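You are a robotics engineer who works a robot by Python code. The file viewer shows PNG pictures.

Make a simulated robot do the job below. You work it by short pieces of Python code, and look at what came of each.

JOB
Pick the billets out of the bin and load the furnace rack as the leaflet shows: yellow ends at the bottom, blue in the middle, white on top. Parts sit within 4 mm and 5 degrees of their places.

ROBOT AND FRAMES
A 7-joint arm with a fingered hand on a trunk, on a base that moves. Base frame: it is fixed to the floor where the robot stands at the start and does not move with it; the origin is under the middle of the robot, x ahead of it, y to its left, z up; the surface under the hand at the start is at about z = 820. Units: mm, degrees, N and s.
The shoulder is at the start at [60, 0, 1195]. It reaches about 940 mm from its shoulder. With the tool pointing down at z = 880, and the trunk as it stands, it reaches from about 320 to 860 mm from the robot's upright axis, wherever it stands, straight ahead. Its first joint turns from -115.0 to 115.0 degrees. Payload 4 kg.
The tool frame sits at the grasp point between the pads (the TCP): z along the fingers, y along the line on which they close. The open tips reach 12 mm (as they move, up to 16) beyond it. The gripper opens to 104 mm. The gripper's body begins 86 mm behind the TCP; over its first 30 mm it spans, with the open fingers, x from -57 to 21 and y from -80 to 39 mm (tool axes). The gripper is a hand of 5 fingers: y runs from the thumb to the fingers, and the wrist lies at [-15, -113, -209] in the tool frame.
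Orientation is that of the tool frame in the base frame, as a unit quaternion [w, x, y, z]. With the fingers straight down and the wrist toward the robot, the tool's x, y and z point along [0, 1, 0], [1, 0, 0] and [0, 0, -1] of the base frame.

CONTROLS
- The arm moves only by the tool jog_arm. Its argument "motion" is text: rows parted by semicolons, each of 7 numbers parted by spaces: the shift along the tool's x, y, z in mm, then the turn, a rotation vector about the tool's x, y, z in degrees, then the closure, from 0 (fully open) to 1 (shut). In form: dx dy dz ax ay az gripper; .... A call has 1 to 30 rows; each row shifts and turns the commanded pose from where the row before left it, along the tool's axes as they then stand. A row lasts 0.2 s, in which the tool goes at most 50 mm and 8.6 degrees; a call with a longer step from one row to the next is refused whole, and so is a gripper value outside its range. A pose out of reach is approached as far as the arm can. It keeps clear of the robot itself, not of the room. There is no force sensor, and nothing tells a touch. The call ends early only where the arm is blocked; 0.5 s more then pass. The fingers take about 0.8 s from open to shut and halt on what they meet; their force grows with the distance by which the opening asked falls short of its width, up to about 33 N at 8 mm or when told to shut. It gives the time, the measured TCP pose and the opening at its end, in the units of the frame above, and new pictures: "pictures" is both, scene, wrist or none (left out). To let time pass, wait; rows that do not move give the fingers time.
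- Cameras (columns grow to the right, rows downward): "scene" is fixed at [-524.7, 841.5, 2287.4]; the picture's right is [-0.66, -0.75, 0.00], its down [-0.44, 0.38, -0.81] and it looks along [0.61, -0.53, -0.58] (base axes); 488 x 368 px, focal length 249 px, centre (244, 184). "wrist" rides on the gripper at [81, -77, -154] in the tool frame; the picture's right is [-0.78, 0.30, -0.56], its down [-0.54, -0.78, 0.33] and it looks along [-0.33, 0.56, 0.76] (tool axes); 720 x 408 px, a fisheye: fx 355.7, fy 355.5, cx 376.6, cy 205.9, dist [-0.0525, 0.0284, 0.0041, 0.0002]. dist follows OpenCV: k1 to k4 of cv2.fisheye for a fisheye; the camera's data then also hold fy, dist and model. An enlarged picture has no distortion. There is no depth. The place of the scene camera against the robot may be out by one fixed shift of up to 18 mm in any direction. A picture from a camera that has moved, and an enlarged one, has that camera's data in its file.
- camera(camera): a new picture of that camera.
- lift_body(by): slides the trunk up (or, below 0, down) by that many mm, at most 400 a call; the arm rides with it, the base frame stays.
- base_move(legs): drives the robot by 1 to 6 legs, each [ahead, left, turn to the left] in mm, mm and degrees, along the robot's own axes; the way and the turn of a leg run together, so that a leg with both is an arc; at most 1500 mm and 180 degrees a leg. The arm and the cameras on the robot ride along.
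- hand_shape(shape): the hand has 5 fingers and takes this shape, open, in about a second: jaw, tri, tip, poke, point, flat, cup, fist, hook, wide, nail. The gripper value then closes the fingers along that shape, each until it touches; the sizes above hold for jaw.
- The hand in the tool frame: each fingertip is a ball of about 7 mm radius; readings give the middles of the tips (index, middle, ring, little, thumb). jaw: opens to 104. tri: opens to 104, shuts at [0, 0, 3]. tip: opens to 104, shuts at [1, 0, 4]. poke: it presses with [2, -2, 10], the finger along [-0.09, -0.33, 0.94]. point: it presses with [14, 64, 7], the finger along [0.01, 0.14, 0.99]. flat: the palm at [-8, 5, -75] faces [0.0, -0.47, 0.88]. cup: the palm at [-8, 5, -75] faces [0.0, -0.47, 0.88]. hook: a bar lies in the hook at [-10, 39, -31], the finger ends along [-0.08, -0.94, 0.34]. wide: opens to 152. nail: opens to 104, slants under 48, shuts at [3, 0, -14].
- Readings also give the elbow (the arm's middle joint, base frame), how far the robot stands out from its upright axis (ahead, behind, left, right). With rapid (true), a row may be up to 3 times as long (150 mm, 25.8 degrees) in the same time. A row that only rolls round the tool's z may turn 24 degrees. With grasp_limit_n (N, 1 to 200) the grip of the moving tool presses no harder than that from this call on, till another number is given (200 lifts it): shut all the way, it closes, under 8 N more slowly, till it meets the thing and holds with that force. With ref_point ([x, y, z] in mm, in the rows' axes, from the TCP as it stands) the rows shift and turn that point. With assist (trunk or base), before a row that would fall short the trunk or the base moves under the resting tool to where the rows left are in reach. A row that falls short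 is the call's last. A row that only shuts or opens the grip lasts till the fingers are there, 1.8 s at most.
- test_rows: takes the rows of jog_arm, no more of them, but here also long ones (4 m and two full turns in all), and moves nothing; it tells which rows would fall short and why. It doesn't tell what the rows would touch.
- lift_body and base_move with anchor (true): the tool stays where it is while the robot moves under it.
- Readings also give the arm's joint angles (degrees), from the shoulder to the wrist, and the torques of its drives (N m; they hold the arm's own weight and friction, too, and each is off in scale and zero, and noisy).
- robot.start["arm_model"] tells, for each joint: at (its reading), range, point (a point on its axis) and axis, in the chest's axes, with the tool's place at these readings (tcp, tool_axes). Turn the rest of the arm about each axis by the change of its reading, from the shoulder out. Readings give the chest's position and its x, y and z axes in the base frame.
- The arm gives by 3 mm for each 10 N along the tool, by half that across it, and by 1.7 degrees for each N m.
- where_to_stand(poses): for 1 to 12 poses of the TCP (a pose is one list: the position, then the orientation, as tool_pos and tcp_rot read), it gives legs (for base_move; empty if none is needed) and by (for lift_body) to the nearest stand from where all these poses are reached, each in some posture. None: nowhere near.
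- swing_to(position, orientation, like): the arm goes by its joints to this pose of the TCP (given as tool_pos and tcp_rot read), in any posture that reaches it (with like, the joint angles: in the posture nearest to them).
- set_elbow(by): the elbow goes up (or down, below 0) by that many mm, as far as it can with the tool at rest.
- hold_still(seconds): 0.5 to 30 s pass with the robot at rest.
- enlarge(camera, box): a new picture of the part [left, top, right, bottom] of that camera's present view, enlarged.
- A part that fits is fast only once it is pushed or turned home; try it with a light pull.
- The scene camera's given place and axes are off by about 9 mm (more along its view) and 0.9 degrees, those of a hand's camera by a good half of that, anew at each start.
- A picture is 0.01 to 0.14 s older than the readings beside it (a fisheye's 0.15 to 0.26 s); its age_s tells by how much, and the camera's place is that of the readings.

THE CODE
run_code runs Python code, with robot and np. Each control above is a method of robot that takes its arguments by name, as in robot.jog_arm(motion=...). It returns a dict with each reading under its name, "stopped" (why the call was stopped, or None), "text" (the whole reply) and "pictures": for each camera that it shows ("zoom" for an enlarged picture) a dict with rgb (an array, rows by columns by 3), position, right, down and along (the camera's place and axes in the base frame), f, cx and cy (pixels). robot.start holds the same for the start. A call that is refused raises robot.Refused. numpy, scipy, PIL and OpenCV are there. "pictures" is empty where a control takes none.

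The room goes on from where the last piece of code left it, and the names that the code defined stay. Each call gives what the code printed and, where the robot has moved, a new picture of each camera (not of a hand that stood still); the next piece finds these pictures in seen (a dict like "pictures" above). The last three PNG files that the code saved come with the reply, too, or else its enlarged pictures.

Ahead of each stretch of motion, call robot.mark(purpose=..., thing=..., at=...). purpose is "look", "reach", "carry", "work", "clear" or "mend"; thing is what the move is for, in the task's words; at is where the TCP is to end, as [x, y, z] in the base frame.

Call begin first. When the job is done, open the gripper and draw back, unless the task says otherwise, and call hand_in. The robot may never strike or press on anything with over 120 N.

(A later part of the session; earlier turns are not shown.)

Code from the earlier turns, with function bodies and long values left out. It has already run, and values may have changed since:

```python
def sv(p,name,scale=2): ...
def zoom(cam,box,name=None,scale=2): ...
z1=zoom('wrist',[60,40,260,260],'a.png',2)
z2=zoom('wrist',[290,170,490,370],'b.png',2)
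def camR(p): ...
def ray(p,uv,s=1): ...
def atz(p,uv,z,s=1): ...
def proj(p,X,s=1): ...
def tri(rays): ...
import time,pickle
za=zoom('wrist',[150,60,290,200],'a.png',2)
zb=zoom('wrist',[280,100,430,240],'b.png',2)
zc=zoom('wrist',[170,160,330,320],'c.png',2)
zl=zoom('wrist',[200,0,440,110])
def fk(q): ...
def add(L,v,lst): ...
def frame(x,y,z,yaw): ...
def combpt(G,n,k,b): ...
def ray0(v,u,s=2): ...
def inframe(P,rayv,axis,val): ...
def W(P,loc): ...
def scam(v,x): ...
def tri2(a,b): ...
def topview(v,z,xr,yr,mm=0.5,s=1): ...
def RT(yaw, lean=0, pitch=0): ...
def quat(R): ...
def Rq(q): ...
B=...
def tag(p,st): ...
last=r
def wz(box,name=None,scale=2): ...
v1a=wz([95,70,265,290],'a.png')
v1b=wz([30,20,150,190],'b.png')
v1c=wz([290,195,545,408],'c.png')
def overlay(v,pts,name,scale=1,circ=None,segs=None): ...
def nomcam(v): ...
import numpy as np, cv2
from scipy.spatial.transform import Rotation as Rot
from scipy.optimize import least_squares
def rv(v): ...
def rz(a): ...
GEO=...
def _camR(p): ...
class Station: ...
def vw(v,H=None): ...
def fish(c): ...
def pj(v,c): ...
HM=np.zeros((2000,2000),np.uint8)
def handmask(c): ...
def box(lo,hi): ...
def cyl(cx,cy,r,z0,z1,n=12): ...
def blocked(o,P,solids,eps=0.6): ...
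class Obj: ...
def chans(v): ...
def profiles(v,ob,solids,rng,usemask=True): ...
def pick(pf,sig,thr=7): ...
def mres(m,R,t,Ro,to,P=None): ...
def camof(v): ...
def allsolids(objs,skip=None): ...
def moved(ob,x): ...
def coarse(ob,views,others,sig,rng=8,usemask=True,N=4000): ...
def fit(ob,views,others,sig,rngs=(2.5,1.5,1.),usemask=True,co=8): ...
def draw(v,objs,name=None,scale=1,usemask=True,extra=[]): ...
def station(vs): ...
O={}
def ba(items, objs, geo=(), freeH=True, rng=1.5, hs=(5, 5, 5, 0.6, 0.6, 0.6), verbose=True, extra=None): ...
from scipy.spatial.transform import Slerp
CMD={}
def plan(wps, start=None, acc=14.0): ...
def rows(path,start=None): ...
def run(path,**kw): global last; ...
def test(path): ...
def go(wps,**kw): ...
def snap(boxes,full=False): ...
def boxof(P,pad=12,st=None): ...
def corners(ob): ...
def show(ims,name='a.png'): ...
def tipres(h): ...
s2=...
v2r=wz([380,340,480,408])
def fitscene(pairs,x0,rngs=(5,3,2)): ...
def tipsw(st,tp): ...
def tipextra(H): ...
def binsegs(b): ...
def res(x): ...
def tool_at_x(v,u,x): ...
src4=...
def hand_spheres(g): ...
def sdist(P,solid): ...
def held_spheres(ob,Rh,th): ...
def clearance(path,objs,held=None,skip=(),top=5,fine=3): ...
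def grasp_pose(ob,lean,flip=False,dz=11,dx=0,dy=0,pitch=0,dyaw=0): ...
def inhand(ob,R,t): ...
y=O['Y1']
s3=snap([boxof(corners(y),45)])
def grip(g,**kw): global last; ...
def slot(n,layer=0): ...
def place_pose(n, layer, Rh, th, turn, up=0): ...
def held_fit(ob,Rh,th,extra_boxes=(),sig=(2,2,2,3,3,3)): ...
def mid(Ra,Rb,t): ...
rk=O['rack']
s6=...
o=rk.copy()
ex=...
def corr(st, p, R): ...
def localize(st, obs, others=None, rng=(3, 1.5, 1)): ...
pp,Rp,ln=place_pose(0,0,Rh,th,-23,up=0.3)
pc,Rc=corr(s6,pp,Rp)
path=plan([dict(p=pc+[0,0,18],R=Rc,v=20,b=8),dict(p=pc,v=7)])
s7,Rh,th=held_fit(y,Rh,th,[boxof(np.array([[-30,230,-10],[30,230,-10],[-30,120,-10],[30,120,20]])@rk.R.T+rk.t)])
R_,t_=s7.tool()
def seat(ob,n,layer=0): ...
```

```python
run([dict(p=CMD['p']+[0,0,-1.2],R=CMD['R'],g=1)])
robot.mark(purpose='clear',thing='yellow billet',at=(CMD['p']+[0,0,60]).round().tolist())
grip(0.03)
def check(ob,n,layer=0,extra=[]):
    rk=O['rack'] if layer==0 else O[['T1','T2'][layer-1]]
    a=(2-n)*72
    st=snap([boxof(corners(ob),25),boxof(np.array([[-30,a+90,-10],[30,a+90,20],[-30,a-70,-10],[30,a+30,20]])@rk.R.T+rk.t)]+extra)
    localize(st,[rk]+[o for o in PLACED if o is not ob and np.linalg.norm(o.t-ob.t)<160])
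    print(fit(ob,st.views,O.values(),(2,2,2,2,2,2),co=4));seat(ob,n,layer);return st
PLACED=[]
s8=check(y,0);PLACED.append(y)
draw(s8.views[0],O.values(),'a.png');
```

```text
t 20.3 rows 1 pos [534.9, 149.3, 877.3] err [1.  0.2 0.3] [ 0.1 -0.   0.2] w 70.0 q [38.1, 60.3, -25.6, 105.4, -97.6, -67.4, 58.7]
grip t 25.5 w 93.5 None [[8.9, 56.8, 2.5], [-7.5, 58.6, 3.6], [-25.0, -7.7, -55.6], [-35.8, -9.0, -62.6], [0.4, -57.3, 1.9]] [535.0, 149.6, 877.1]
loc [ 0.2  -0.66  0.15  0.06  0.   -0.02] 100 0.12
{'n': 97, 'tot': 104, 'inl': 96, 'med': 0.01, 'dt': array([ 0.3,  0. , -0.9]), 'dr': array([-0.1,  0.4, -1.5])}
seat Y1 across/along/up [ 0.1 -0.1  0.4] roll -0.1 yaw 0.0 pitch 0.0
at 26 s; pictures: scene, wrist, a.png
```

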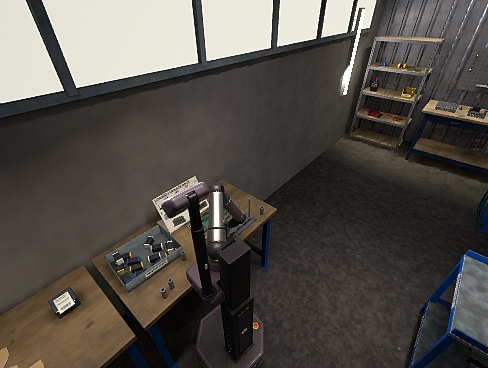

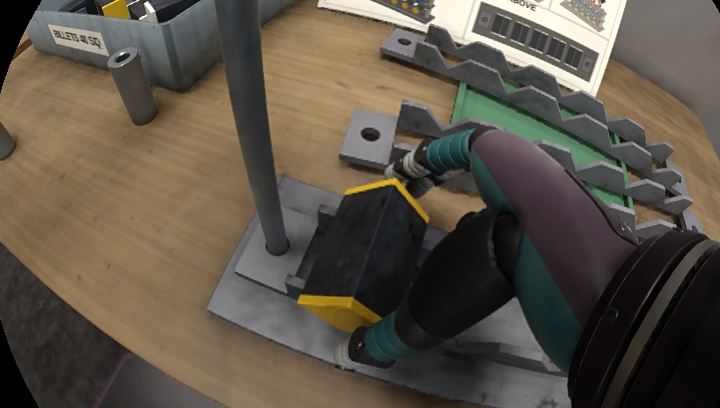

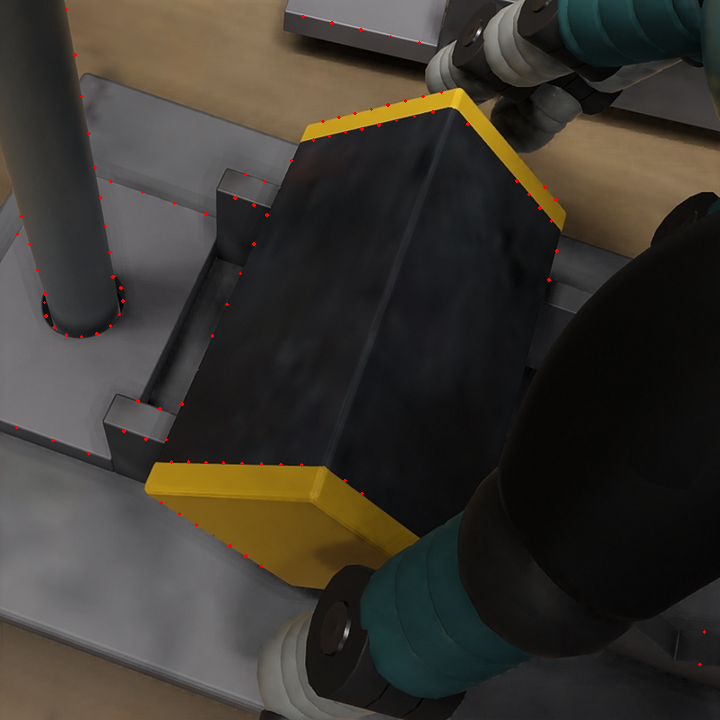

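```python
oldY1=Obj('billet',rz(14.65),[743.92,561.61,884.25],'Y','Y1old')
pre=[o for o in O.values() if o is not y]+[oldY1];now=list(O.values())
items=[(O[k],[z1,z2,za,zb,zc,zl,v1c,v2r],pre) for k in('rack','T1','T2')]+[(O[k],[v1a,v1b]+s2.views[:2]+s2.views[3:]+s3.views,pre) for k in B if k!='Y1']+[(oldY1,[v1a,v1b]+s2.views[:2]+s3.views,pre)]
yh=y.copy();yh.t=y.t+[0,0,45];mid6=[o for o in O.values() if o is not y]+[yh]
items+=[(O[k],s6.views,mid6) for k in('rack','T1','T2')]+[(O[k],s8.views,now) for k in('rack','T1')]
modes={O[k]:('zf',60 if k in('W1','W4') else 20) for k in B if k!='Y1'};modes[oldY1]=('zf',60)
def tipextra2(H): return np.r_[tipextra(H)]
t0=time.time();sts=ba(items,modes,geo=('zf','L'),rng=1.5,hs=(8,8,8,1,1,1),extra=tipextra2);print(time.time()-t0)
for s_ in sts: print(s_.d)
for k in('rack','T1','T2','Y2'): print(k,O[k].t,O[k].yaw())
def search(k,gone,leans=(-22,-10,0,10,22,35),flips=(False,),gs=(0.08,),dxs=(0,),dys=(0,),pitches=(0,),dyaws=(0,),dz=8,top=6):
    ob=O[k];objs={a:b for a,b in O.items() if a not in gone and np.linalg.norm(b.t-ob.t)<330};out=[]
    import itertools
    for ln,fl,g,dx,dy,pi,dw in itertools.product(leans,flips,gs,dxs,dys,pitches,dyaws):
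        p,R=grasp_pose(ob,ln,fl,dz,dx,dy,pi,dw)
        c=clearance([dict(p=p+[0,0,40],R=R,g=g),dict(p=p,R=R,g=g)],objs,top=9,fine=4)
        oth=[a for a in c if a[1]!=k][0];own=[a for a in c if a[1]==k][0]
        out.append((oth[0],oth[1:3],own[0],own[2],dict(ln=ln,fl=fl,g=g,dx=dx,dy=dy,pi=pi,dw=dw)))
    out.sort(key=lambda a:-a[0]);print(k)
    for a in out[:top]: print('  ',a)
for k,gone in (('W1',[]),('Y3',['W1']),('Y4',['W1','Y3']),('Y2',['W1','Y3','Y4']),('W4',[]),('Y5',['W4'])): search(k,gone)
```

```text
H [ 1.9  -9.54 -2.19 -0.07  0.25  0.1 ] sd [0.66 0.91 0.89 0.05 0.05 0.08] {'zf': (824.12, np.float64(0.88)), 'L': (80.47, np.float64(0.07))} n 5258 med 0.16
5.043799638748169
[ 0.33 -0.73 -0.39 -0.06 -0.04 -0.03]
[-0.87 -0.3  -0.47 -0.01  0.03  0.01]
[ 0.7   1.1   0.12  0.01 -0.   -0.  ]
[ 0.52 -0.02  0.04  0.   -0.01  0.01]
[-0.95 -0.01  0.86  0.04 -0.    0.04]
[ 0.27 -0.05 -0.17  0.02  0.02 -0.02]
rack [554.78  13.46 839.92] 7.688581151436296
T1 [704.24   8.27 839.82] 14.768542789288064
T2 [827.57  36.36 839.84] 3.052979971639131
Y2 [713.97 716.81 844.12] 73.36928222801033
W1
   (-9.0, ('bin', 'middle'), 3.0, 'thumb', {'ln': -10, 'fl': False, 'g': 0.08, 'dx': 0, 'dy': 0, 'pi': 0, 'dw': 0})
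   (-9.1, ('bin', 'middle'), 3.2, 'thumb', {'ln': 0, 'fl': False, 'g': 0.08, 'dx': 0, 'dy': 0, 'pi': 0, 'dw': 0})
   (-9.2, ('bin', 'middle'), 2.6, 'thumb', {'ln': -22, 'fl': False, 'g': 0.08, 'dx': 0, 'dy': 0, 'pi': 0, 'dw': 0})
   (-9.2, ('bin', 'middle'), 2.6, 'index', {'ln': 10, 'fl': False, 'g': 0.08, 'dx': 0, 'dy': 0, 'pi': 0, 'dw': 0})
   (-9.3, ('bin', 'middle'), 1.8, 'index', {'ln': 22, 'fl': False, 'g': 0.08, 'dx': 0, 'dy': 0, 'pi': 0, 'dw': 0})
   (-9.5, ('bin', 'middle'), 0.2, 'index', {'ln': 35, 'fl': False, 'g': 0.08, 'dx': 0, 'dy': 0, 'pi': 0, 'dw': 0})
Y3
   (12.6, ('bin', 'middle'), 1.8, 'index', {'ln': 22, 'fl': False, 'g': 0.08, 'dx': 0, 'dy': 0, 'pi': 0, 'dw': 0})
   (6.9, ('Y4', 'index'), 0.1, 'index', {'ln': 35, 'fl': False, 'g': 0.08, 'dx': 0, 'dy': 0, 'pi': 0, 'dw': 0})
   (0.2, ('bin', 'little'), 2.6, 'index', {'ln': 10, 'fl': False, 'g': 0.08, 'dx': 0, 'dy': 0, 'pi': 0, 'dw': 0})
   (-10.0, ('bin', 'little'), 3.2, 'thumb', {'ln': 0, 'fl': False, 'g': 0.08, 'dx': 0, 'dy': 0, 'pi': 0, 'dw': 0})
   (-10.2, ('bin', 'little'), 3.0, 'thumb', {'ln': -10, 'fl': False, 'g': 0.08, 'dx': 0, 'dy': 0, 'pi': 0, 'dw': 0})
   (-10.3, ('bin', 'ring'), 2.6, 'thumb', {'ln': -22, 'fl': False, 'g': 0.08, 'dx': 0, 'dy': 0, 'pi': 0, 'dw': 0})
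Y4
   (5.1, ('B2', 'thumb'), 3.0, 'thumb', {'ln': -10, 'fl': False, 'g': 0.08, 'dx': 0, 'dy': 0, 'pi': 0, 'dw': 0})
   (5.1, ('B2', 'thumb'), 3.2, 'thumb', {'ln': 0, 'fl': False, 'g': 0.08, 'dx': 0, 'dy': 0, 'pi': 0, 'dw': 0})
   (5.0, ('B2', 'thumb'), 2.6, 'thumb', {'ln': -22, 'fl': False, 'g': 0.08, 'dx': 0, 'dy': 0, 'pi': 0, 'dw': 0})
   (2.2, ('bin', 'thumb'), 2.6, 'index', {'ln': 10, 'fl': False, 'g': 0.08, 'dx': 0, 'dy': 0, 'pi': 0, 'dw': 0})
   (-11.1, ('bin', 'thumb'), 1.8, 'index', {'ln': 22, 'fl': False, 'g': 0.08, 'dx': 0, 'dy': 0, 'pi': 0, 'dw': 0})
   (-15.0, ('bin', 'thumb'), 0.2, 'index', {'ln': 35, 'fl': False, 'g': 0.08, 'dx': 0, 'dy': 0, 'pi': 0, 'dw': 0})
Y2
   (0.3, ('B2', 'index'), 0.1, 'index', {'ln': 35, 'fl': False, 'g': 0.08, 'dx': 0, 'dy': 0, 'pi': 0, 'dw': 0})
   (0.2, ('B2', 'index'), 2.7, 'thumb', {'ln': -22, 'fl': False, 'g': 0.08, 'dx': 0, 'dy': 0, 'pi': 0, 'dw': 0})
   (0.2, ('B2', 'index'), 1.8, 'index', {'ln': 22, 'fl': False, 'g': 0.08, 'dx': 0, 'dy': 0, 'pi': 0, 'dw': 0})
   (-0.0, ('B2', 'index'), 3.0, 'thumb', {'ln': -10, 'fl': False, 'g': 0.08, 'dx': 0, 'dy': 0, 'pi': 0, 'dw': 0})
   (-0.0, ('B2', 'index'), 2.6, 'index', {'ln': 10, 'fl': False, 'g': 0.08, 'dx': 0, 'dy': 0, 'pi': 0, 'dw': 0})
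   (-0.1, ('B2', 'index'), 3.2, 'thumb', {'ln': 0, 'fl': False, 'g': 0.08, 'dx': 0, 'dy': 0, 'pi': 0, 'dw': 0})
W4
   (11.7, ('bin', 'thumb'), 0.2, 'index', {'ln': 35, 'fl': False, 'g': 0.08, 'dx': 0, 'dy': 0, 'pi': 0, 'dw': 0})
   (11.6, ('bin', 'thumb'), 1.8, 'index', {'ln': 22, 'fl': False, 'g': 0.08, 'dx': 0, 'dy': 0, 'pi': 0, 'dw': 0})
   (10.9, ('bin', 'middle'), 2.6, 'index', {'ln': 10, 'fl': False, 'g': 0.08, 'dx': 0, 'dy': 0, 'pi': 0, 'dw': 0})
   (8.1, ('bin', 'middle'), 3.2, 'thumb', {'ln': 0, 'fl': False, 'g': 0.08, 'dx': 0, 'dy': 0, 'pi': 0, 'dw': 0})
   (5.3, ('bin', 'middle'), 3.0, 'thumb', {'ln': -10, 'fl': False, 'g': 0.08, 'dx': 0, 'dy': 0, 'pi': 0, 'dw': 0})
   (1.0, ('bin', 'middle'), 2.6, 'thumb', {'ln': -22, 'fl': False, 'g': 0.08, 'dx': 0, 'dy': 0, 'pi': 0, 'dw': 0})
Y5
   (4.9, ('W5', 'middle'), 3.0, 'thumb', {'ln': -10, 'fl': False, 'g': 0.08, 'dx': 0, 'dy': 0, 'pi': 0, 'dw': 0})
   (4.9, ('bin', 'thumb'), 3.2, 'thumb', {'ln': 0, 'fl': False, 'g': 0.08, 'dx': 0, 'dy': 0, 'pi': 0, 'dw': 0})
   (4.0, ('W5', 'middle'), 2.7, 'thumb', {'ln': -22, 'fl': False, 'g': 0.08, 'dx': 0, 'dy': 0, 'pi': 0, 'dw': 0})
   (3.8, ('bin', 'thumb'), 2.6, 'index', {'ln': 10, 'fl': False, 'g': 0.08, 'dx': 0, 'dy': 0, 'pi': 0, 'dw': 0})
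   (-9.7, ('bin', 'thumb'), 1.8, 'index', {'ln': 22, 'fl': False, 'g': 0.08, 'dx': 0, 'dy': 0, 'pi': 0, 'dw': 0})
   (-14.6, ('bin', 'thumb'), 0.1, 'index', {'ln': 35, 'fl': False, 'g': 0.08, 'dx': 0, 'dy': 0, 'pi': 0, 'dw': 0})
at 26 s; pictures: none, as the robot has not moved
```

```python
GEO['L']=80.3
O['leaf']=Obj('bin',rz(8),[960,105,821],name='leaf');O['leaf'].dim=(95,275,270)
def via_to_bin(ph,Rg,g,rise=45):
    p0=CMD['p'];w=[dict(p=p0+[0,0,rise],v=25,b=20)]
    zt=max(1075,p0[2]+rise+10)
    w.append(dict(p=[min(p0[0]+55,625),p0[1]+0.25*(150-p0[1]),zt],R=mid(CMD['R'],Rg,.1),b=70))
    w.append(dict(p=[ph[0]*.55+600*.45,ph[1]*.55+200*.45,zt-10],R=mid(CMD['R'],Rg,.65),g=g,b=110))
    w.append(dict(p=ph,R=Rg,g=g));return w
w1=O['W1'];pg,Rg=grasp_pose(w1,20,dz=4,dyaw=90);g1=0.42
path=plan(via_to_bin(pg+[0,0,60],Rg,g1))
print(clearance(path,O));print(clearance(plan([dict(p=pg)],path[-1]),O));print(test(path+plan([dict(p=pg)],path[-1])))
# set-down spot
wd=Obj('billet',rz(0),[830,637,GEO['zf']+20],'W');pd,Rd=grasp_pose(wd,20,dz=4,dyaw=90)
print(clearance([dict(p=pd+[0,0,40],R=Rd,g=.5),dict(p=pd,R=Rd,g=.5)],O,held=(w1,*inhand(wd,Rd,pd),.5)))
```

```text
[(3.7, 'Y1', 'index', 0), (18.5, 'rack', 'middle', 0), (29.6, 'T1', 'middle', 0), (33.9, 'bin', 'index', 24), (36.9, 'W1', 'index', 24)]
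[(4.3, 'bin', 'middle', 3), (7.9, 'W1', 'thumb', 3), (16.2, 'Y4', 'index', 3), (17.4, 'Y3', 'thumb', 3), (28.8, 'B1', 'thumb', 3)]
every row is in reach
fingertips at the last pose, as now bent (base frame): [[829.0, 843.0, 887.0], [845.0, 844.0, 893.0], [842.0, 779.0, 954.0], [851.0, 777.0, 963.0], [840.0, 728.0, 890.0]]
[(3.1, 'table', 'held', 1), (12.9, 'W2', 'thumb', 1), (14.1, 'B1', 'held', 1), (16.2, 'B1', 'index', 1), (16.5, 'table', 'index', 1)]
at 28 s; pictures: scene, wrist
```

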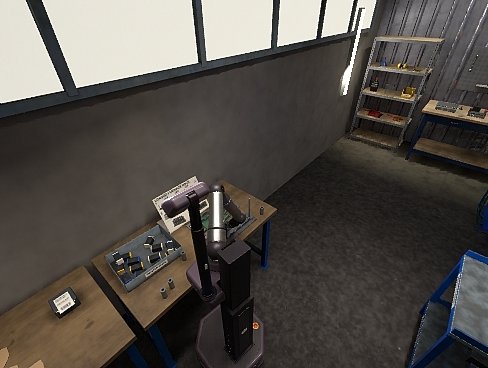

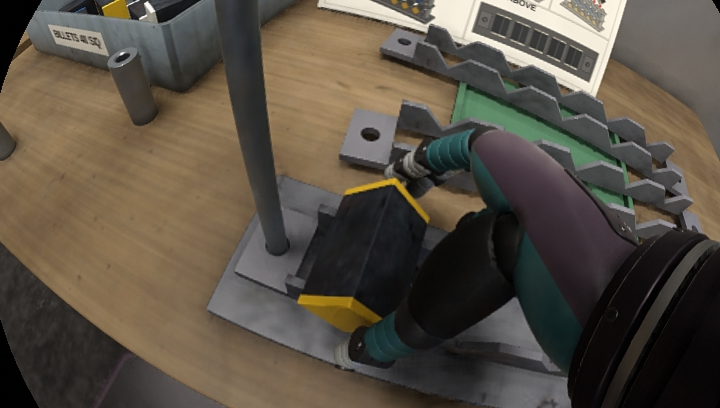

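```python
g1=0.45
path=plan(via_to_bin(pg+[0,0,60],Rg,g1))
robot.mark(purpose='reach',thing='white billet that covers two yellow billets',at=pg.round().tolist())
run(path)
def look(ob,nb=4,pad=30):
    near=sorted([o for o in O.values() if o.kind=='billet' and o is not ob],key=lambda o:np.linalg.norm(o.t-ob.t))[:nb]
    near=[o for o in near if np.linalg.norm(o.t-ob.t)<130]
    bx=[boxof(corners(ob),pad)]+([boxof(np.vstack([corners(o) for o in near]),8)] if near else [])
    st=snap(bx);o=ob.copy();print(ob.name,fit(o,st.views,[q for q in O.values() if q is not ob],[2,2,2,0,0,1.5],co=6))
    return st,o,near
s9,o,near=look(w1)
print(last['fingertips'])
def handcirc(st,g):
    R,t=st.tool();S,nm=hand_spheres(g);return [(R@s[:3]+t,s[3]) for s,n in zip(S,nm) if n in('index','middle','thumb','ring','little')][::2]
hv=wz([300,90,560,400]);hv['st']=s9
show([draw(s9.views[0],O.values()),overlay(vw(hv),None,None,1,circ=handcirc(s9,g1))]);
```

```text
t 34.9 rows 25 pos [838.3, 785.8, 953.8] err [-0.4  0.6  2.8] [0.2 0.1 0.2] w 56.1 q [-33.5, 67.2, -11.8, 53.8, -119.0, -38.4, 71.2]
W1 {'n': 116, 'tot': 134, 'inl': 116, 'med': 0.08, 'dt': array([ 0.4, -2.2,  0.4]), 'dr': array([ 0. ,  0. , -0.1])}
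[[7.7, 35.3, 4.5], [-9.0, 36.0, 4.2], [-24.8, -6.4, -54.3], [-36.5, -8.9, -61.8], [-0.4, -35.9, 3.1]]
at 35 s; pictures: scene, wrist, a.png
```

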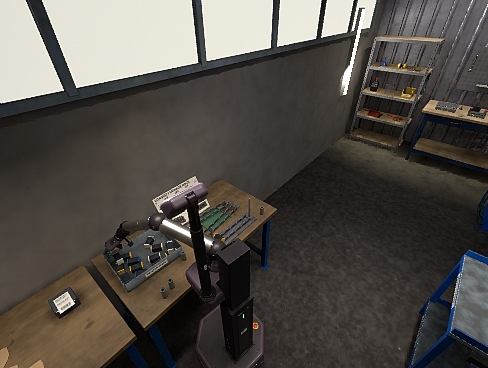

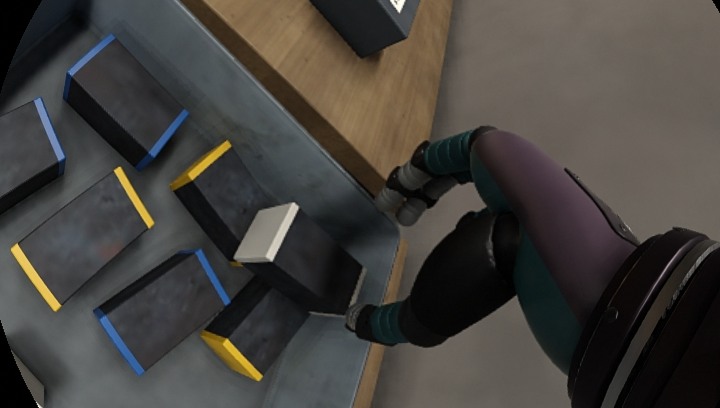

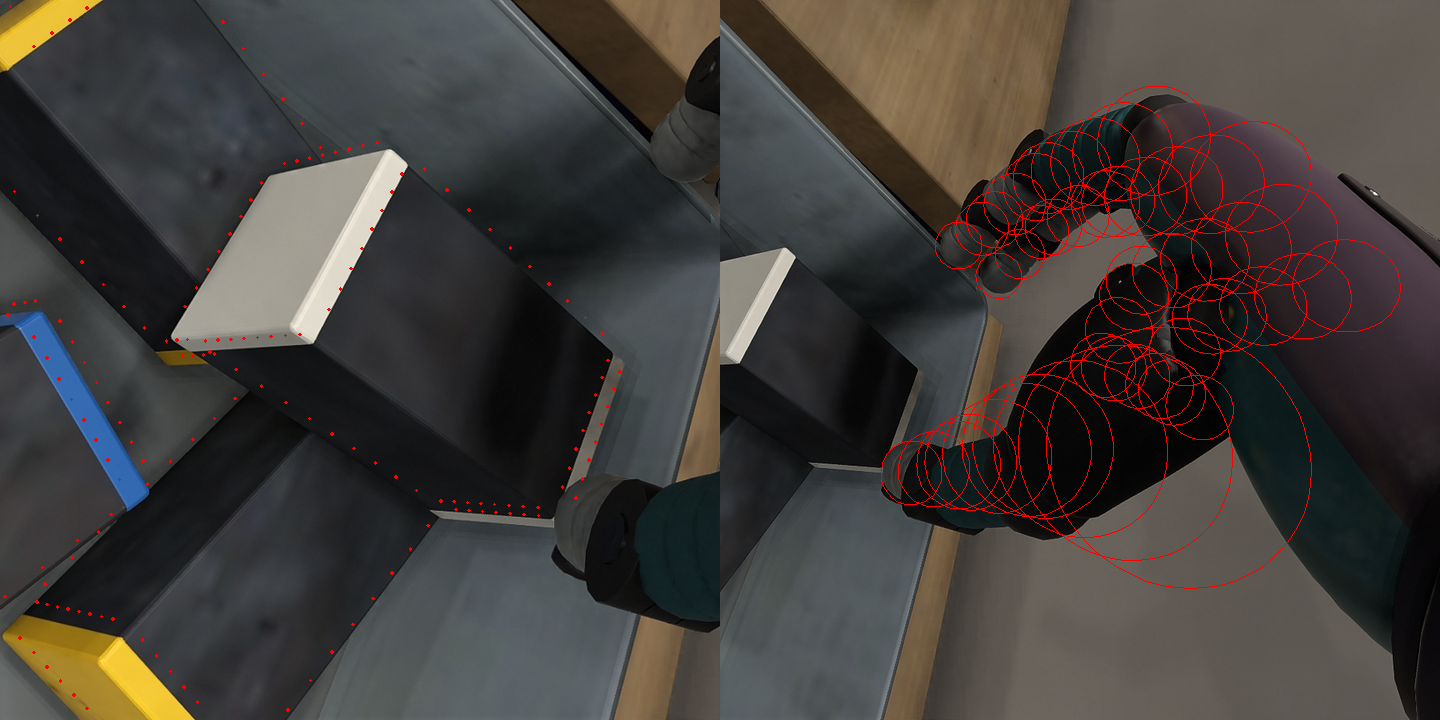

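```python
src4=src4.replace("((0,-yt+6-14*g,-20),10),((2,-44+18*g,-52),14),((2,-42,-90),21)","((0,-yt+6-28*g,-19),10),((0,-46,-50),12.5),((0,-38,-90),19)");exec(src4)
now=list(O.values())
items+=[(O[k],s9.views,now) for k in('W1','Y3','Y4','B1','Y2','B2')]
sts=ba(items,modes,geo=('zf','L'),rng=3,hs=(8,8,8,1,1,1),extra=tipextra2);sts=ba(items,modes,geo=('zf','L'),rng=1.2,hs=(8,8,8,1,1,1),extra=tipextra2)
print([s_.d for s_ in sts]);print(rk.t,w1.t)
def reseat(ob,n,layer):
    c,Rr=slot(n,layer);ob.t=c.copy()
reseat(y,0,0)
pg,Rg=grasp_pose(w1,20,dz=4,dyaw=90);pc,Rc=corr(s9,pg,Rg)
path=plan([dict(p=pc+[0,0,30],R=Rc,v=25,b=12),dict(p=pc,v=12)]);print(clearance(path,O))
run(path);grip(1)
Rh,th=inhand(w1,Rg,pg)
st,Rh,th=held_fit(w1,Rh,th,sig=(2,2,1,1,1,2))
draw(st.views[0],O.values(),'a.png');
```

```text
H [ 1.36 -8.62 -1.46 -0.08  0.25  0.13] sd [0.46 0.54 0.73 0.05 0.05 0.07] {'zf': (823.55, np.float64(0.75)), 'L': (80.49, np.float64(0.06))} n 5729 med 0.17
H [ 1.38 -8.62 -1.44 -0.08  0.25  0.14] sd [0.46 0.54 0.73 0.05 0.05 0.07] {'zf': (823.52, np.float64(0.75)), 'L': (80.49, np.float64(0.06))} n 5697 med 0.19
[array([ 0.18, -0.58, -0.33, -0.06, -0.03, -0.03]), array([-0.8 , -0.3 , -0.35,  0.  ,  0.04,  0.01]), array([ 0.73,  1.05,  0.01,  0.01,  0.02, -0.01]), array([ 0.54, -0.04, -0.05, -0.01, -0.01,  0.  ]), array([-0.98, -0.31,  1.08,  0.04, -0.01,  0.04]), array([ 0.28, -0.38,  0.06,  0.03,  0.01, -0.02]), array([ 0.06,  0.56, -0.43,  0.02, -0.02,  0.01])]
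[555.58  13.02 839.27] [841.07 784.63 883.53]
[(6.2, 'bin', 'middle', 5), (8.2, 'W1', 'middle', 4), (14.5, 'Y4', 'index', 5), (16.5, 'Y3', 'thumb', 5), (28.6, 'B1', 'thumb', 5)]
t 36.5 rows 6 pos [840.3, 786.1, 891.8] err [0.2 1.5 2.4] [0.3 0.2 0.4] w 56.1 q [-31.8, 74.1, -8.5, 50.8, -117.4, -34.8, 66.8]
grip t 38.4 w 29.3 None [[8.8, 23.3, 4.1], [-9.4, 23.5, 3.8], [-25.7, -6.6, -62.0], [-35.6, -7.9, -67.5], [0.0, -25.2, 2.7]] [838.6, 784.7, 892.2]
held {'n': 38, 'tot': 48, 'inl': 38, 'med': 0.01, 'dt': array([-0.1,  0.9, -0.6]), 'dr': array([-0.1, -0.3, -0.4])}
 in hand [1.61 0.86 7.27] turn [ 0.25 -0.32  0.34]
at 38 s; pictures: scene, wrist, a.png
```

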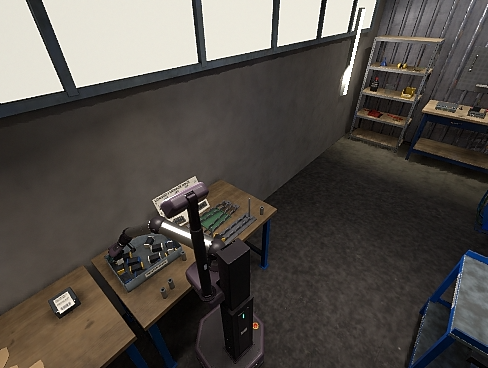

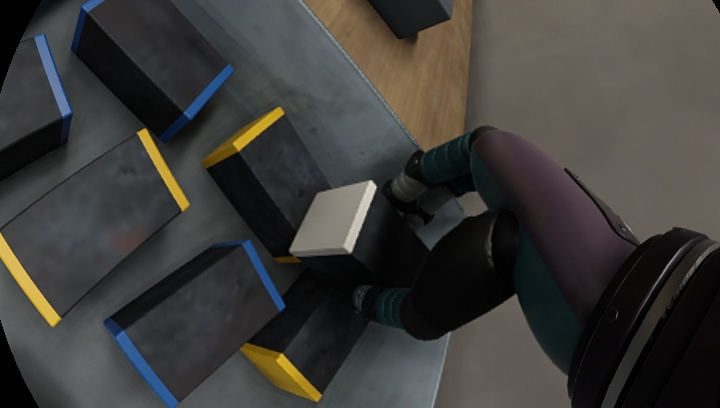

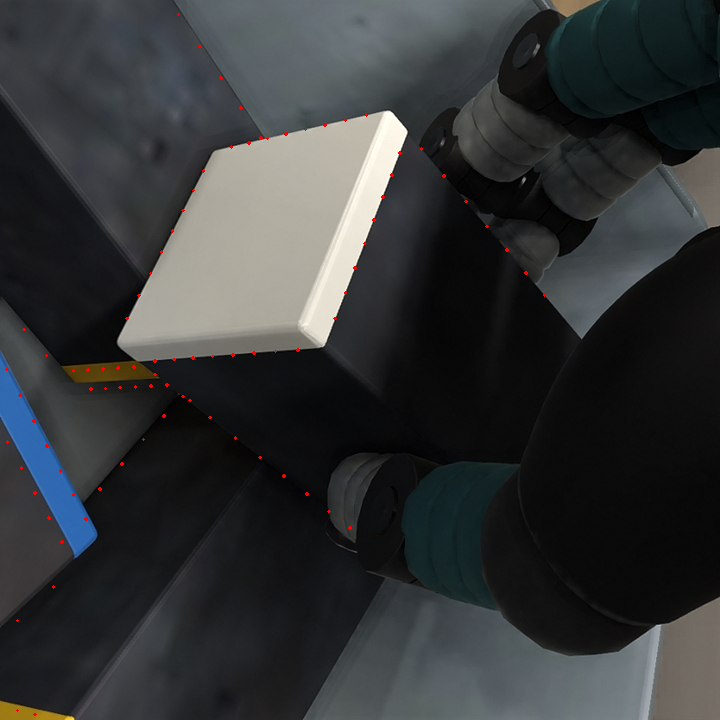

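```python
def setdown_pose(wd,Rh,th):
    R=wd.R@Rh.T;return wd.t-R@th,R
wd=Obj('billet',rz(0),[830,637,GEO['zf']+20],'W');pd,Rd=setdown_pose(wd,Rh,th)
robot.mark(purpose='carry',thing='white billet, aside in the bin',at=pd.round().tolist())
p0=CMD['p'].copy()
path=plan([dict(p=p0+[0,0,35],v=18,b=20),dict(p=pd+[0,0,75],R=Rd,b=30),dict(p=pd+[0,0,18],v=20)])
print(clearance(path[2:],O,held=(w1,Rh,th,.65)));run(path)
st,Rh,th=held_fit(w1,Rh,th)
pd,Rd=setdown_pose(wd,Rh,th);pc,Rc=corr(st,pd,Rd)
go([dict(p=pc+[0,0,-.3],R=Rc,v=8)])
robot.mark(purpose='clear',thing='white billet',at=(pd+[0,0,70]).round().tolist())
grip(0.47)
w1.R,w1.t=wd.R.copy(),wd.t.copy()
st,o,near=look(w1)
draw(st.views[0],O.values(),'a.png');
```

```text
[(12.8, 'B1', 'held', 7), (17.1, 'W2', 'held', 8), (17.6, 'bin', 'held', 0), (18.9, 'W2', 'thumb', 8), (20.5, 'table', 'held', 8)]
t 41.2 rows 11 pos [829.5, 637.2, 870.6] err [0.4 1.1 1.7] [0.4 0.1 0.1] w 28.2 q [-16.0, 66.8, -1.3, 70.6, -109.7, -34.4, 41.0]
held {'n': 39, 'tot': 48, 'inl': 39, 'med': 0.0, 'dt': array([-0. ,  0.3, -1.1]), 'dr': array([ 0.2, -0.6, -1. ])}
 in hand [1.96 1.1  8.27] turn [ 0.13 -0.56  1.  ]
t 42.2 rows 3 pos [829.1, 635.3, 852.0] err [0.5 0.4 1.6] [0.5 0.2 0.1] w 27.2 q [-15.9, 69.4, -1.5, 68.7, -109.9, -34.9, 40.3]
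grip t 43.7 w 55.4 None [[7.5, 34.9, 3.7], [-8.3, 35.1, 3.5], [-25.1, -7.2, -57.8], [-37.9, -8.5, -63.6], [0.7, -35.8, 3.6]] [828.9, 635.6, 851.8]
W1 {'n': 81, 'tot': 96, 'inl': 81, 'med': 0.09, 'dt': array([ 0.3, -0.8, -1.5]), 'dr': array([0. , 0. , 0.7])}
at 44 s; pictures: scene, wrist, a.png
```

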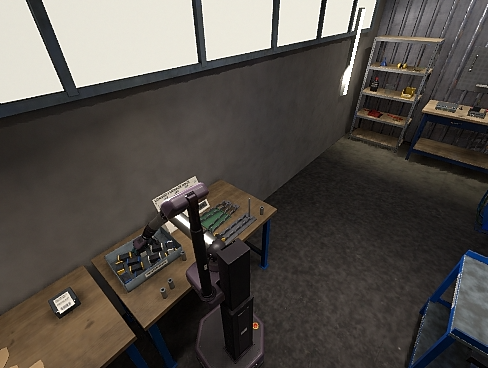

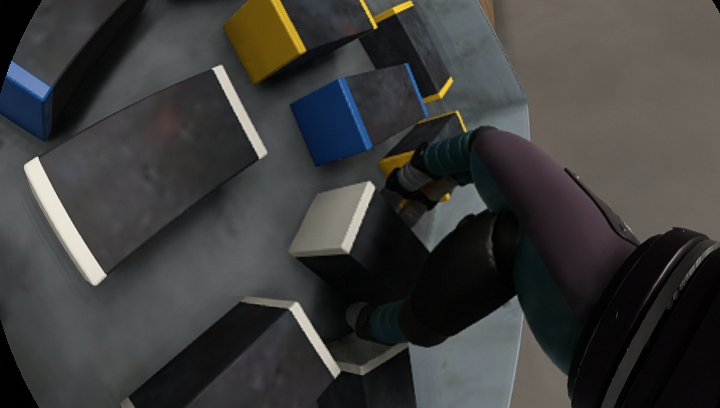

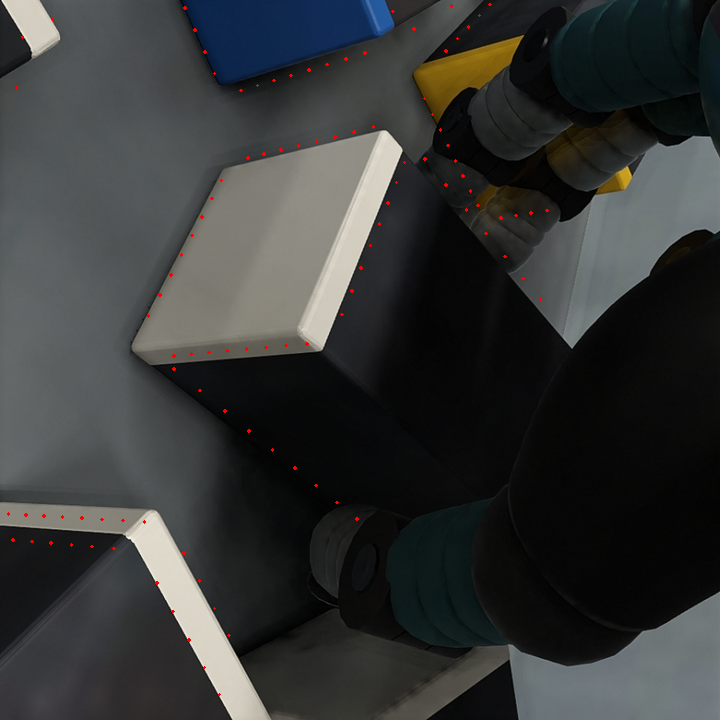

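```python
localize(st,[O[k] for k in('B1','W3','W5','Y2','Y3','W2')],rng=(4,2,1))
print(fit(w1,st.views,O.values(),[2,2,0,0,0,1.5],co=4),w1.t)
def hover_refit(ob,lean,g,**kw):
    st,o,near=look(ob)
    pg,Rg=grasp_pose(o,lean,**kw);pc,Rc=corr(st,pg,Rg)
    # clearances in this view's own frame
    objs=dict(O);objs[ob.name]=o
    for q in near:
        c=q.copy();r_=fit(c,st.views,[a for a in objs.values() if a is not q],[1.5,1.5,1.5,0,0,.5],co=4)
        if r_ and r_['inl']>25: objs[q.name]=c;print('  ',q.name,r_['dt'],r_['dr'][2],r_['inl'],end=';')
    print('\n clear',clearance([dict(p=pg+[0,0,40],R=Rg,g=g),dict(p=pg,R=Rg,g=g)],objs,fine=8))
    return st,o,pg,Rg,pc,Rc,objs
ob=O['Y3'];g1=0.05;pg,Rg=grasp_pose(ob,22,dz=8)
p0=CMD['p'].copy()
path=plan([dict(p=p0+[0,0,45],v=25,b=20),dict(p=(p0+pg)/2+[0,0,80],R=mid(CMD['R'],Rg,.5),g=.25,b=40),dict(p=pg+[0,0,55],R=Rg,g=g1)])
print(clearance(path,O));print(test(path+plan([dict(p=pg)],path[-1])))
robot.mark(purpose='reach',thing='yellow billet',at=pg.round().tolist())
run(path)
st,o,pg,Rg,pc,Rc,objs=hover_refit(ob,22,g1,dz=8)
draw(st.views[0],objs.values(),'a.png');
```

```text
loc [ 1.73 -0.81  0.57 -0.07 -0.07  0.08] 267 0.1
{'n': 81, 'tot': 94, 'inl': 81, 'med': 0.1, 'dt': array([ 1.4, -2.5,  0. ]), 'dr': array([0. , 0. , 0.4])} [831.38 634.47 843.52]
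[(6.7, 'W1', 'thumb', 0), (10.5, 'W2', 'thumb', 0), (10.9, 'bin', 'middle', 8), (19.1, 'B1', 'index', 0), (20.1, 'W3', 'thumb', 0)]
every row is in reach
fingertips at the last pose, as now bent (base frame): [[857.0, 781.0, 849.0], [872.0, 776.0, 856.0], [852.0, 738.0, 919.0], [860.0, 734.0, 929.0], [843.0, 711.0, 853.0]]
t 46.1 rows 9 pos [852.3, 746.4, 911.5] err [-0.5  2.3  2. ] [-0.1  0.2  0.1] w 95.7 q [-34.5, 67.5, -12.4, 62.0, -110.8, -21.4, 73.6]
Y3 {'n': 144, 'tot': 144, 'inl': 143, 'med': 0.1, 'dt': array([-0.4,  2.5, -1. ]), 'dr': array([ 0. ,  0. , -0.1])}
   B1 [-0.9  2.7 -0.4] -0.1 116;   Y4 [-0.7  2.7 -0.5] -0.1 115;   W1 [-0.8  2.8 -0.5] 0.4 58;
 clear [(2.6, 'Y3', 'index', 1), (11.0, 'bin', 'middle', 0), (14.6, 'Y4', 'index', 1), (18.9, 'table', 'index', 1), (22.0, 'B1', 'thumb', 1)]
at 46 s; pictures: scene, wrist, a.png
```

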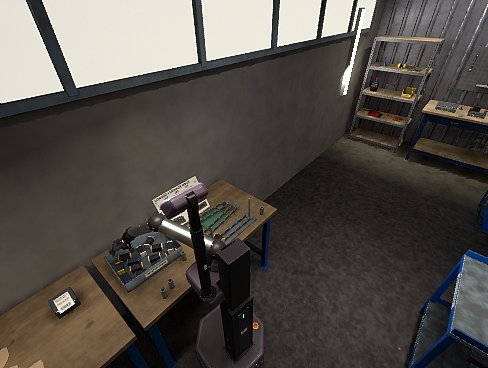

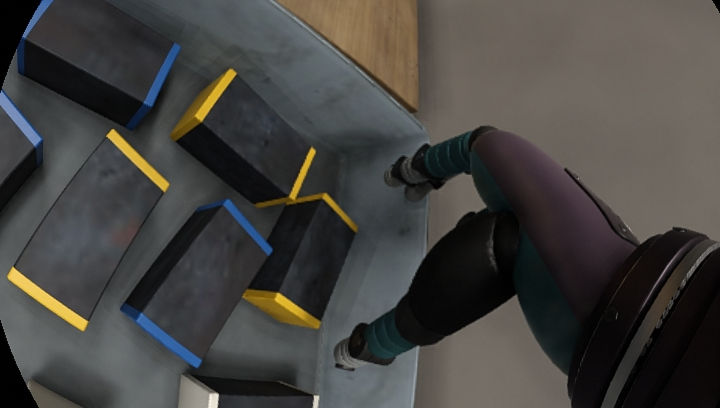

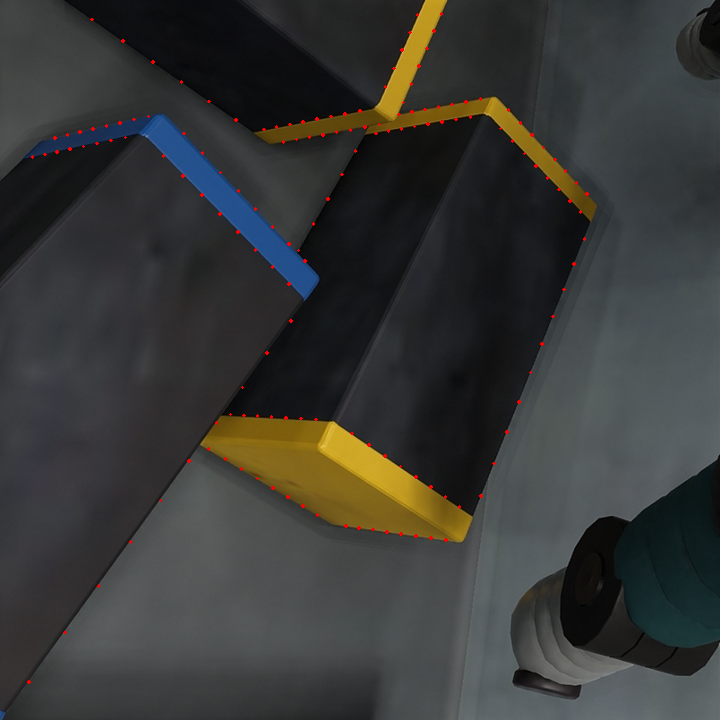

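```python
def take(ob,o,pg,Rg,pc,Rc,g):
    path=plan([dict(p=pc+[0,0,35],R=Rc,g=g,v=25,b=10),dict(p=pc,v=12)]);run(path);grip(1)
    Rh,th=inhand(o,Rg,pg)
    st,Rh,th=held_fit(ob,Rh,th,sig=(2,2,1.5,1,1,2));return st,Rh,th
def carry_path(ob,Rh,th,n,layer,lean,up=35,lift=50,lead=None):
    pp,Rp,ln=place_pose(n,layer,Rh,th,lean);p0=CMD['p'].copy();zt=max(1065,pp[2]+up+45)
    w=[dict(p=p0+[0,0,lift]+(0 if lead is None else np.array(lead)),v=20,b=25),dict(p=p0+[-15,-25,985-p0[2]],R=mid(CMD['R'],Rp,.08),b=50),
       dict(p=[p0[0]*.35+620*.65,380 if p0[1]>520 else 330,zt-5],R=mid(CMD['R'],Rp,.6),b=90)]
    if n<=1: w.append(dict(p=[pp[0]+55,pp[1]-5,zt-10],R=Rp,b=55))
    else: w.append(dict(p=[pp[0]+25,pp[1]+25,zt-20],R=Rp,b=70))
    w.append(dict(p=pp+[0,0,up],R=Rp,v=32))
    path=plan(w);return path,pp,Rp
def carry(ob,Rh,th,n,layer,lean,**kw):
    path,pp,Rp=carry_path(ob,Rh,th,n,layer,lean,**kw)
    c=clearance(path[5:],O,held=(ob,Rh,th,.26));print('path',c)
    c2=clearance([dict(p=pp+[0,0,35],R=Rp,g=.26),dict(p=pp,R=Rp,g=.26),dict(p=pp,R=Rp,g=.03),dict(p=pp+[0,0,45],R=Rp,g=.03)],O,skip=[ob.name]);print('seat',c2)
    tx=test(path+[dict(p=pp,R=Rp,g=1)]);print(tx[:200].split('\n')[0])
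    assert c[0][0]>6 and c2[0][0]>1 and tx.startswith('every row')
    robot.mark(purpose='carry',thing={'Y':'yellow','B':'blue','W':'white'}[ob.col]+' billet',at=pp.round().tolist())
    run(path)
def base_of(layer): return O[['rack','T1','T2'][layer]]
def rackboxes(n,layer):
    rk=base_of(layer);a=(2-n)*72
    return [boxof(np.array([[-30,a+100,-10],[30,a+100,20],[-30,a-20,-10],[30,a+30,20]])@rk.R.T+rk.t),boxof(np.array([[-30,a-20,-10],[30,a-20,20],[-30,a-130,-10],[30,a-130,20]])@rk.R.T+rk.t)]
def refs(ob,layer): return [base_of(l) for l in range(layer+1)]+[q for q in PLACED if q is not ob and np.linalg.norm(q.t-ob.t)<170]
def aim(ob,Rh,th,n,layer,lean):
    st,Rh,th=held_fit(ob,Rh,th,rackboxes(n,layer),sig=(2,2,2,4,4,4))
    localize(st,refs(ob,layer),rng=(4,2,1));R_,t_=st.tool();ob.R=R_@Rh;ob.t=t_+R_@th;seat(ob,n,layer)
    return st,Rh,th
def seatit(ob,st,Rh,th,n,layer,lean,g=0.03):
    pp,Rp,ln=place_pose(n,layer,Rh,th,lean,up=0);pc,Rc=corr(st,pp,Rp);print('lean',round(ln,1))
    run(plan([dict(p=pc+[0,0,16],R=Rc,v=20,b=7),dict(p=pc,v=7)]))
    robot.mark(purpose='clear',thing={'Y':'yellow','B':'blue','W':'white'}[ob.col]+' billet',at=(pp+[0,0,60]).round().tolist())
    grip(g);ob.R=Rp@Rh;ob.t=pp+Rp@th
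    s_=snap([boxof(corners(ob),25)]+rackboxes(n,layer));localize(s_,refs(ob,layer),rng=(4,2,1))
    print(fit(ob,s_.views,O.values(),(2,2,2,2,2,2),co=4));seat(ob,n,layer)
    if ob not in PLACED: PLACED.append(ob)
    return s_
st,Rh,th=take(ob,o,pg,Rg,pc,Rc,g1)
carry(ob,Rh,th,1,0,-23)
st,Rh,th=aim(ob,Rh,th,1,0,-23)
show([draw(v,O.values()) for v in st.views[:2]]);
```

```text
t 47.8 rows 6 pos [852.1, 746.3, 853.0] err [-0.7  1.6  0.6] [0.2 0.2 0.1] w 95.7 q [-30.7, 73.8, -4.9, 59.2, -108.6, -15.8, 66.0]
grip t 49.7 w 77.0 None [[7.9, 41.7, 4.4], [-8.3, 42.7, 4.0], [-24.6, -7.1, -57.8], [-36.0, -8.5, -63.4], [0.0, -46.6, 4.3]] [851.7, 746.1, 852.7]
held {'n': 33, 'tot': 33, 'inl': 33, 'med': 0.01, 'dt': array([ 0.7, -1.4,  1.3]), 'dr': array([-0.1,  0. ,  0.3])}
 in hand [ 1.49 -1.07  9.62] turn [ 0.01  0.   -0.37]
path [(24.7, 'rack', 'held', 21), (35.6, 'Y1', 'held', 21), (36.8, 'rack', 'middle', 21), (47.2, 'T1', 'middle', 21), (47.2, 'bin', 'held', 0)]
seat [(10.2, 'rack', 'middle', 1), (33.7, 'Y1', 'index', 1), (34.7, 'T1', 'middle', 3), (40.0, 'table', 'middle', 2), (175.5, 'T2', 'middle', 3)]
every row is in reach
t 56.5 rows 27 pos [550.6, 79.7, 911.9] err [2.9 0.2 1.1] [0.2 0.2 0.2] w 76.5 q [41.0, 58.1, -27.9, 96.4, -103.1, -69.7, 65.6]
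held {'n': 51, 'tot': 51, 'inl': 51, 'med': 0.0, 'dt': array([ 0.9, -0.3, -1.4]), 'dr': array([-2. ,  0.4, -0.3])}
 in hand [ 0.55 -0.25 10.69] turn [ 0.5  -1.94  0.56]
loc [-0.64 -1.05 -0.38  0.08 -0.02  0.02] 205 0.1
seat Y3 across/along/up [ 2.8 -2.3 33.6] roll -1.6 yaw 0.0 pitch -0.7
at 57 s; pictures: scene, wrist, a.png
```

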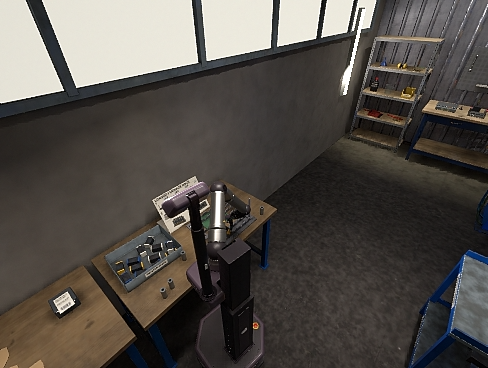

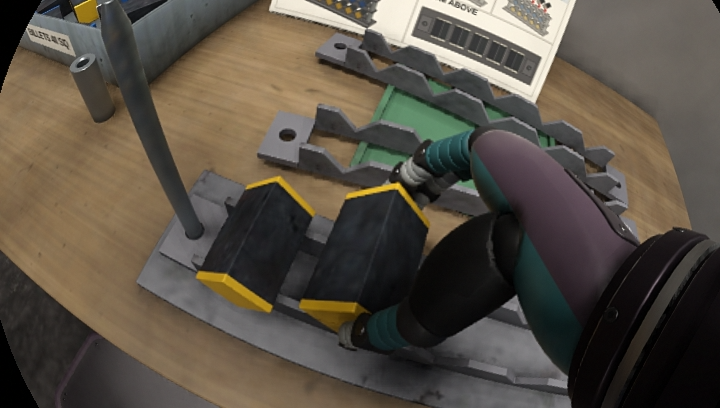

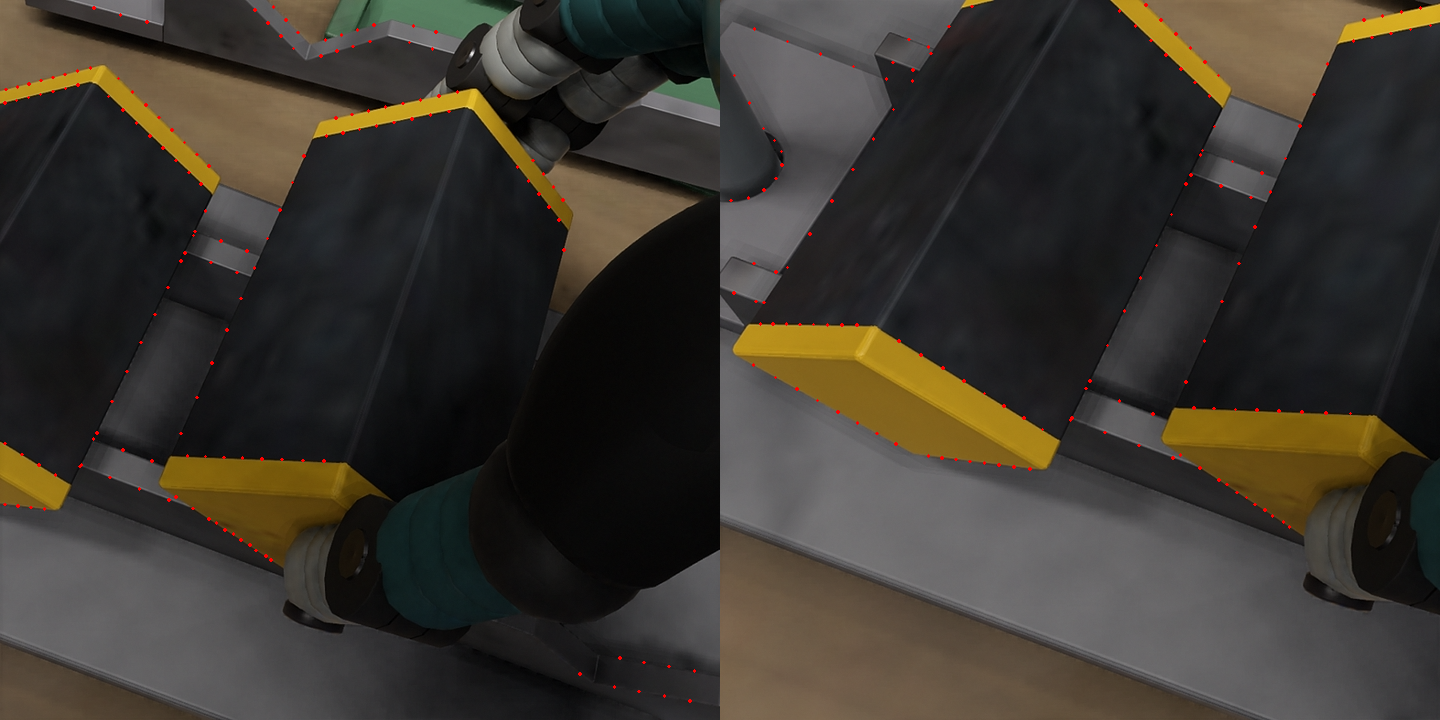

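```python
s_=seatit(ob,st,Rh,th,1,0,-23);im1=draw(s_.views[0],O.values())
def goto_bin(ob,lean,g,**kw):
    pg,Rg=grasp_pose(ob,lean,**kw)
    path=plan(via_to_bin(pg+[0,0,65],Rg,g))
    c=clearance(path[3:],O);print('path',c);tx=test(path+[dict(p=pg,R=Rg,g=g)]);print(tx.split('\n')[0])
    assert c[0][0]>4 and tx.startswith('every row')
    robot.mark(purpose='reach',thing={'Y':'yellow','B':'blue','W':'white'}[ob.col]+' billet',at=pg.round().tolist())
    run(path)
    return hover_refit(ob,lean,g,**kw)
assert np.abs(seat(ob,1,0)).max()<2.5
ob=O['Y4'];g1=0.07
st,o,pg,Rg,pc,Rc,objs=goto_bin(ob,-18,g1,dz=8)
show([im1,draw(st.views[0],objs.values())]);
```

```text
lean -25.0
t 57.9 rows 5 pos [546.6, 80.1, 877.3] err [ 2.1 -0.9  0.3] [ 0.2 -0.1  0.3] w 76.6 q [43.1, 63.4, -26.1, 93.9, -101.2, -70.1, 63.3]
grip t 59.4 w 101.2 None [[9.3, 56.0, 3.6], [-9.2, 57.7, 4.2], [-25.3, -6.1, -56.2], [-37.0, -9.2, -61.9], [-0.2, -57.5, 1.5]] [546.5, 82.2, 878.7]
loc [-0.44 -0.92 -1.16  0.06 -0.03  0.01] 157 0.09
{'n': 94, 'tot': 96, 'inl': 94, 'med': 0.01, 'dt': array([ 0.6, -0.4, -0.3]), 'dr': array([0.2, 0. , 0.2])}
seat Y3 across/along/up [ 0.5 -0.4 -0.3] roll 0.2 yaw 0.2 pitch -0.0
seat Y3 across/along/up [ 0.5 -0.4 -0.3] roll 0.2 yaw 0.2 pitch -0.0
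path [(20.5, 'bin', 'thumb', 22), (33.6, 'Y3', 'middle', 0), (40.3, 'rack', 'thumb', 7), (44.1, 'Y4', 'middle', 22), (47.8, 'B2', 'thumb', 22)]
every row is in reach
t 66.2 rows 26 pos [788.5, 798.8, 921.6] err [1.  0.7 2.3] [0.5 0.2 0.4] w 93.5 q [-46.1, 62.7, -9.8, 71.3, -47.6, 16.0, 104.1]
Y4 {'n': 77, 'tot': 88, 'inl': 74, 'med': 0.02, 'dt': array([-0.2, -2.5,  1. ]), 'dr': array([0. , 0. , 0.1])}
   B1 [ 0.1 -3.   0.3] 0.1 36;   B2 [-0.2 -2.7  2.3] 0.1 52;   Y2 [-0.1 -2.7  1. ] -0.2 67;
 clear [(3.6, 'Y4', 'thumb', 1), (4.3, 'B2', 'thumb', 1), (9.2, 'B1', 'ring', 1), (20.2, 'table', 'middle', 1), (21.9, 'bin', 'thumb', 0)]
at 66 s; pictures: scene, wrist, a.png
```

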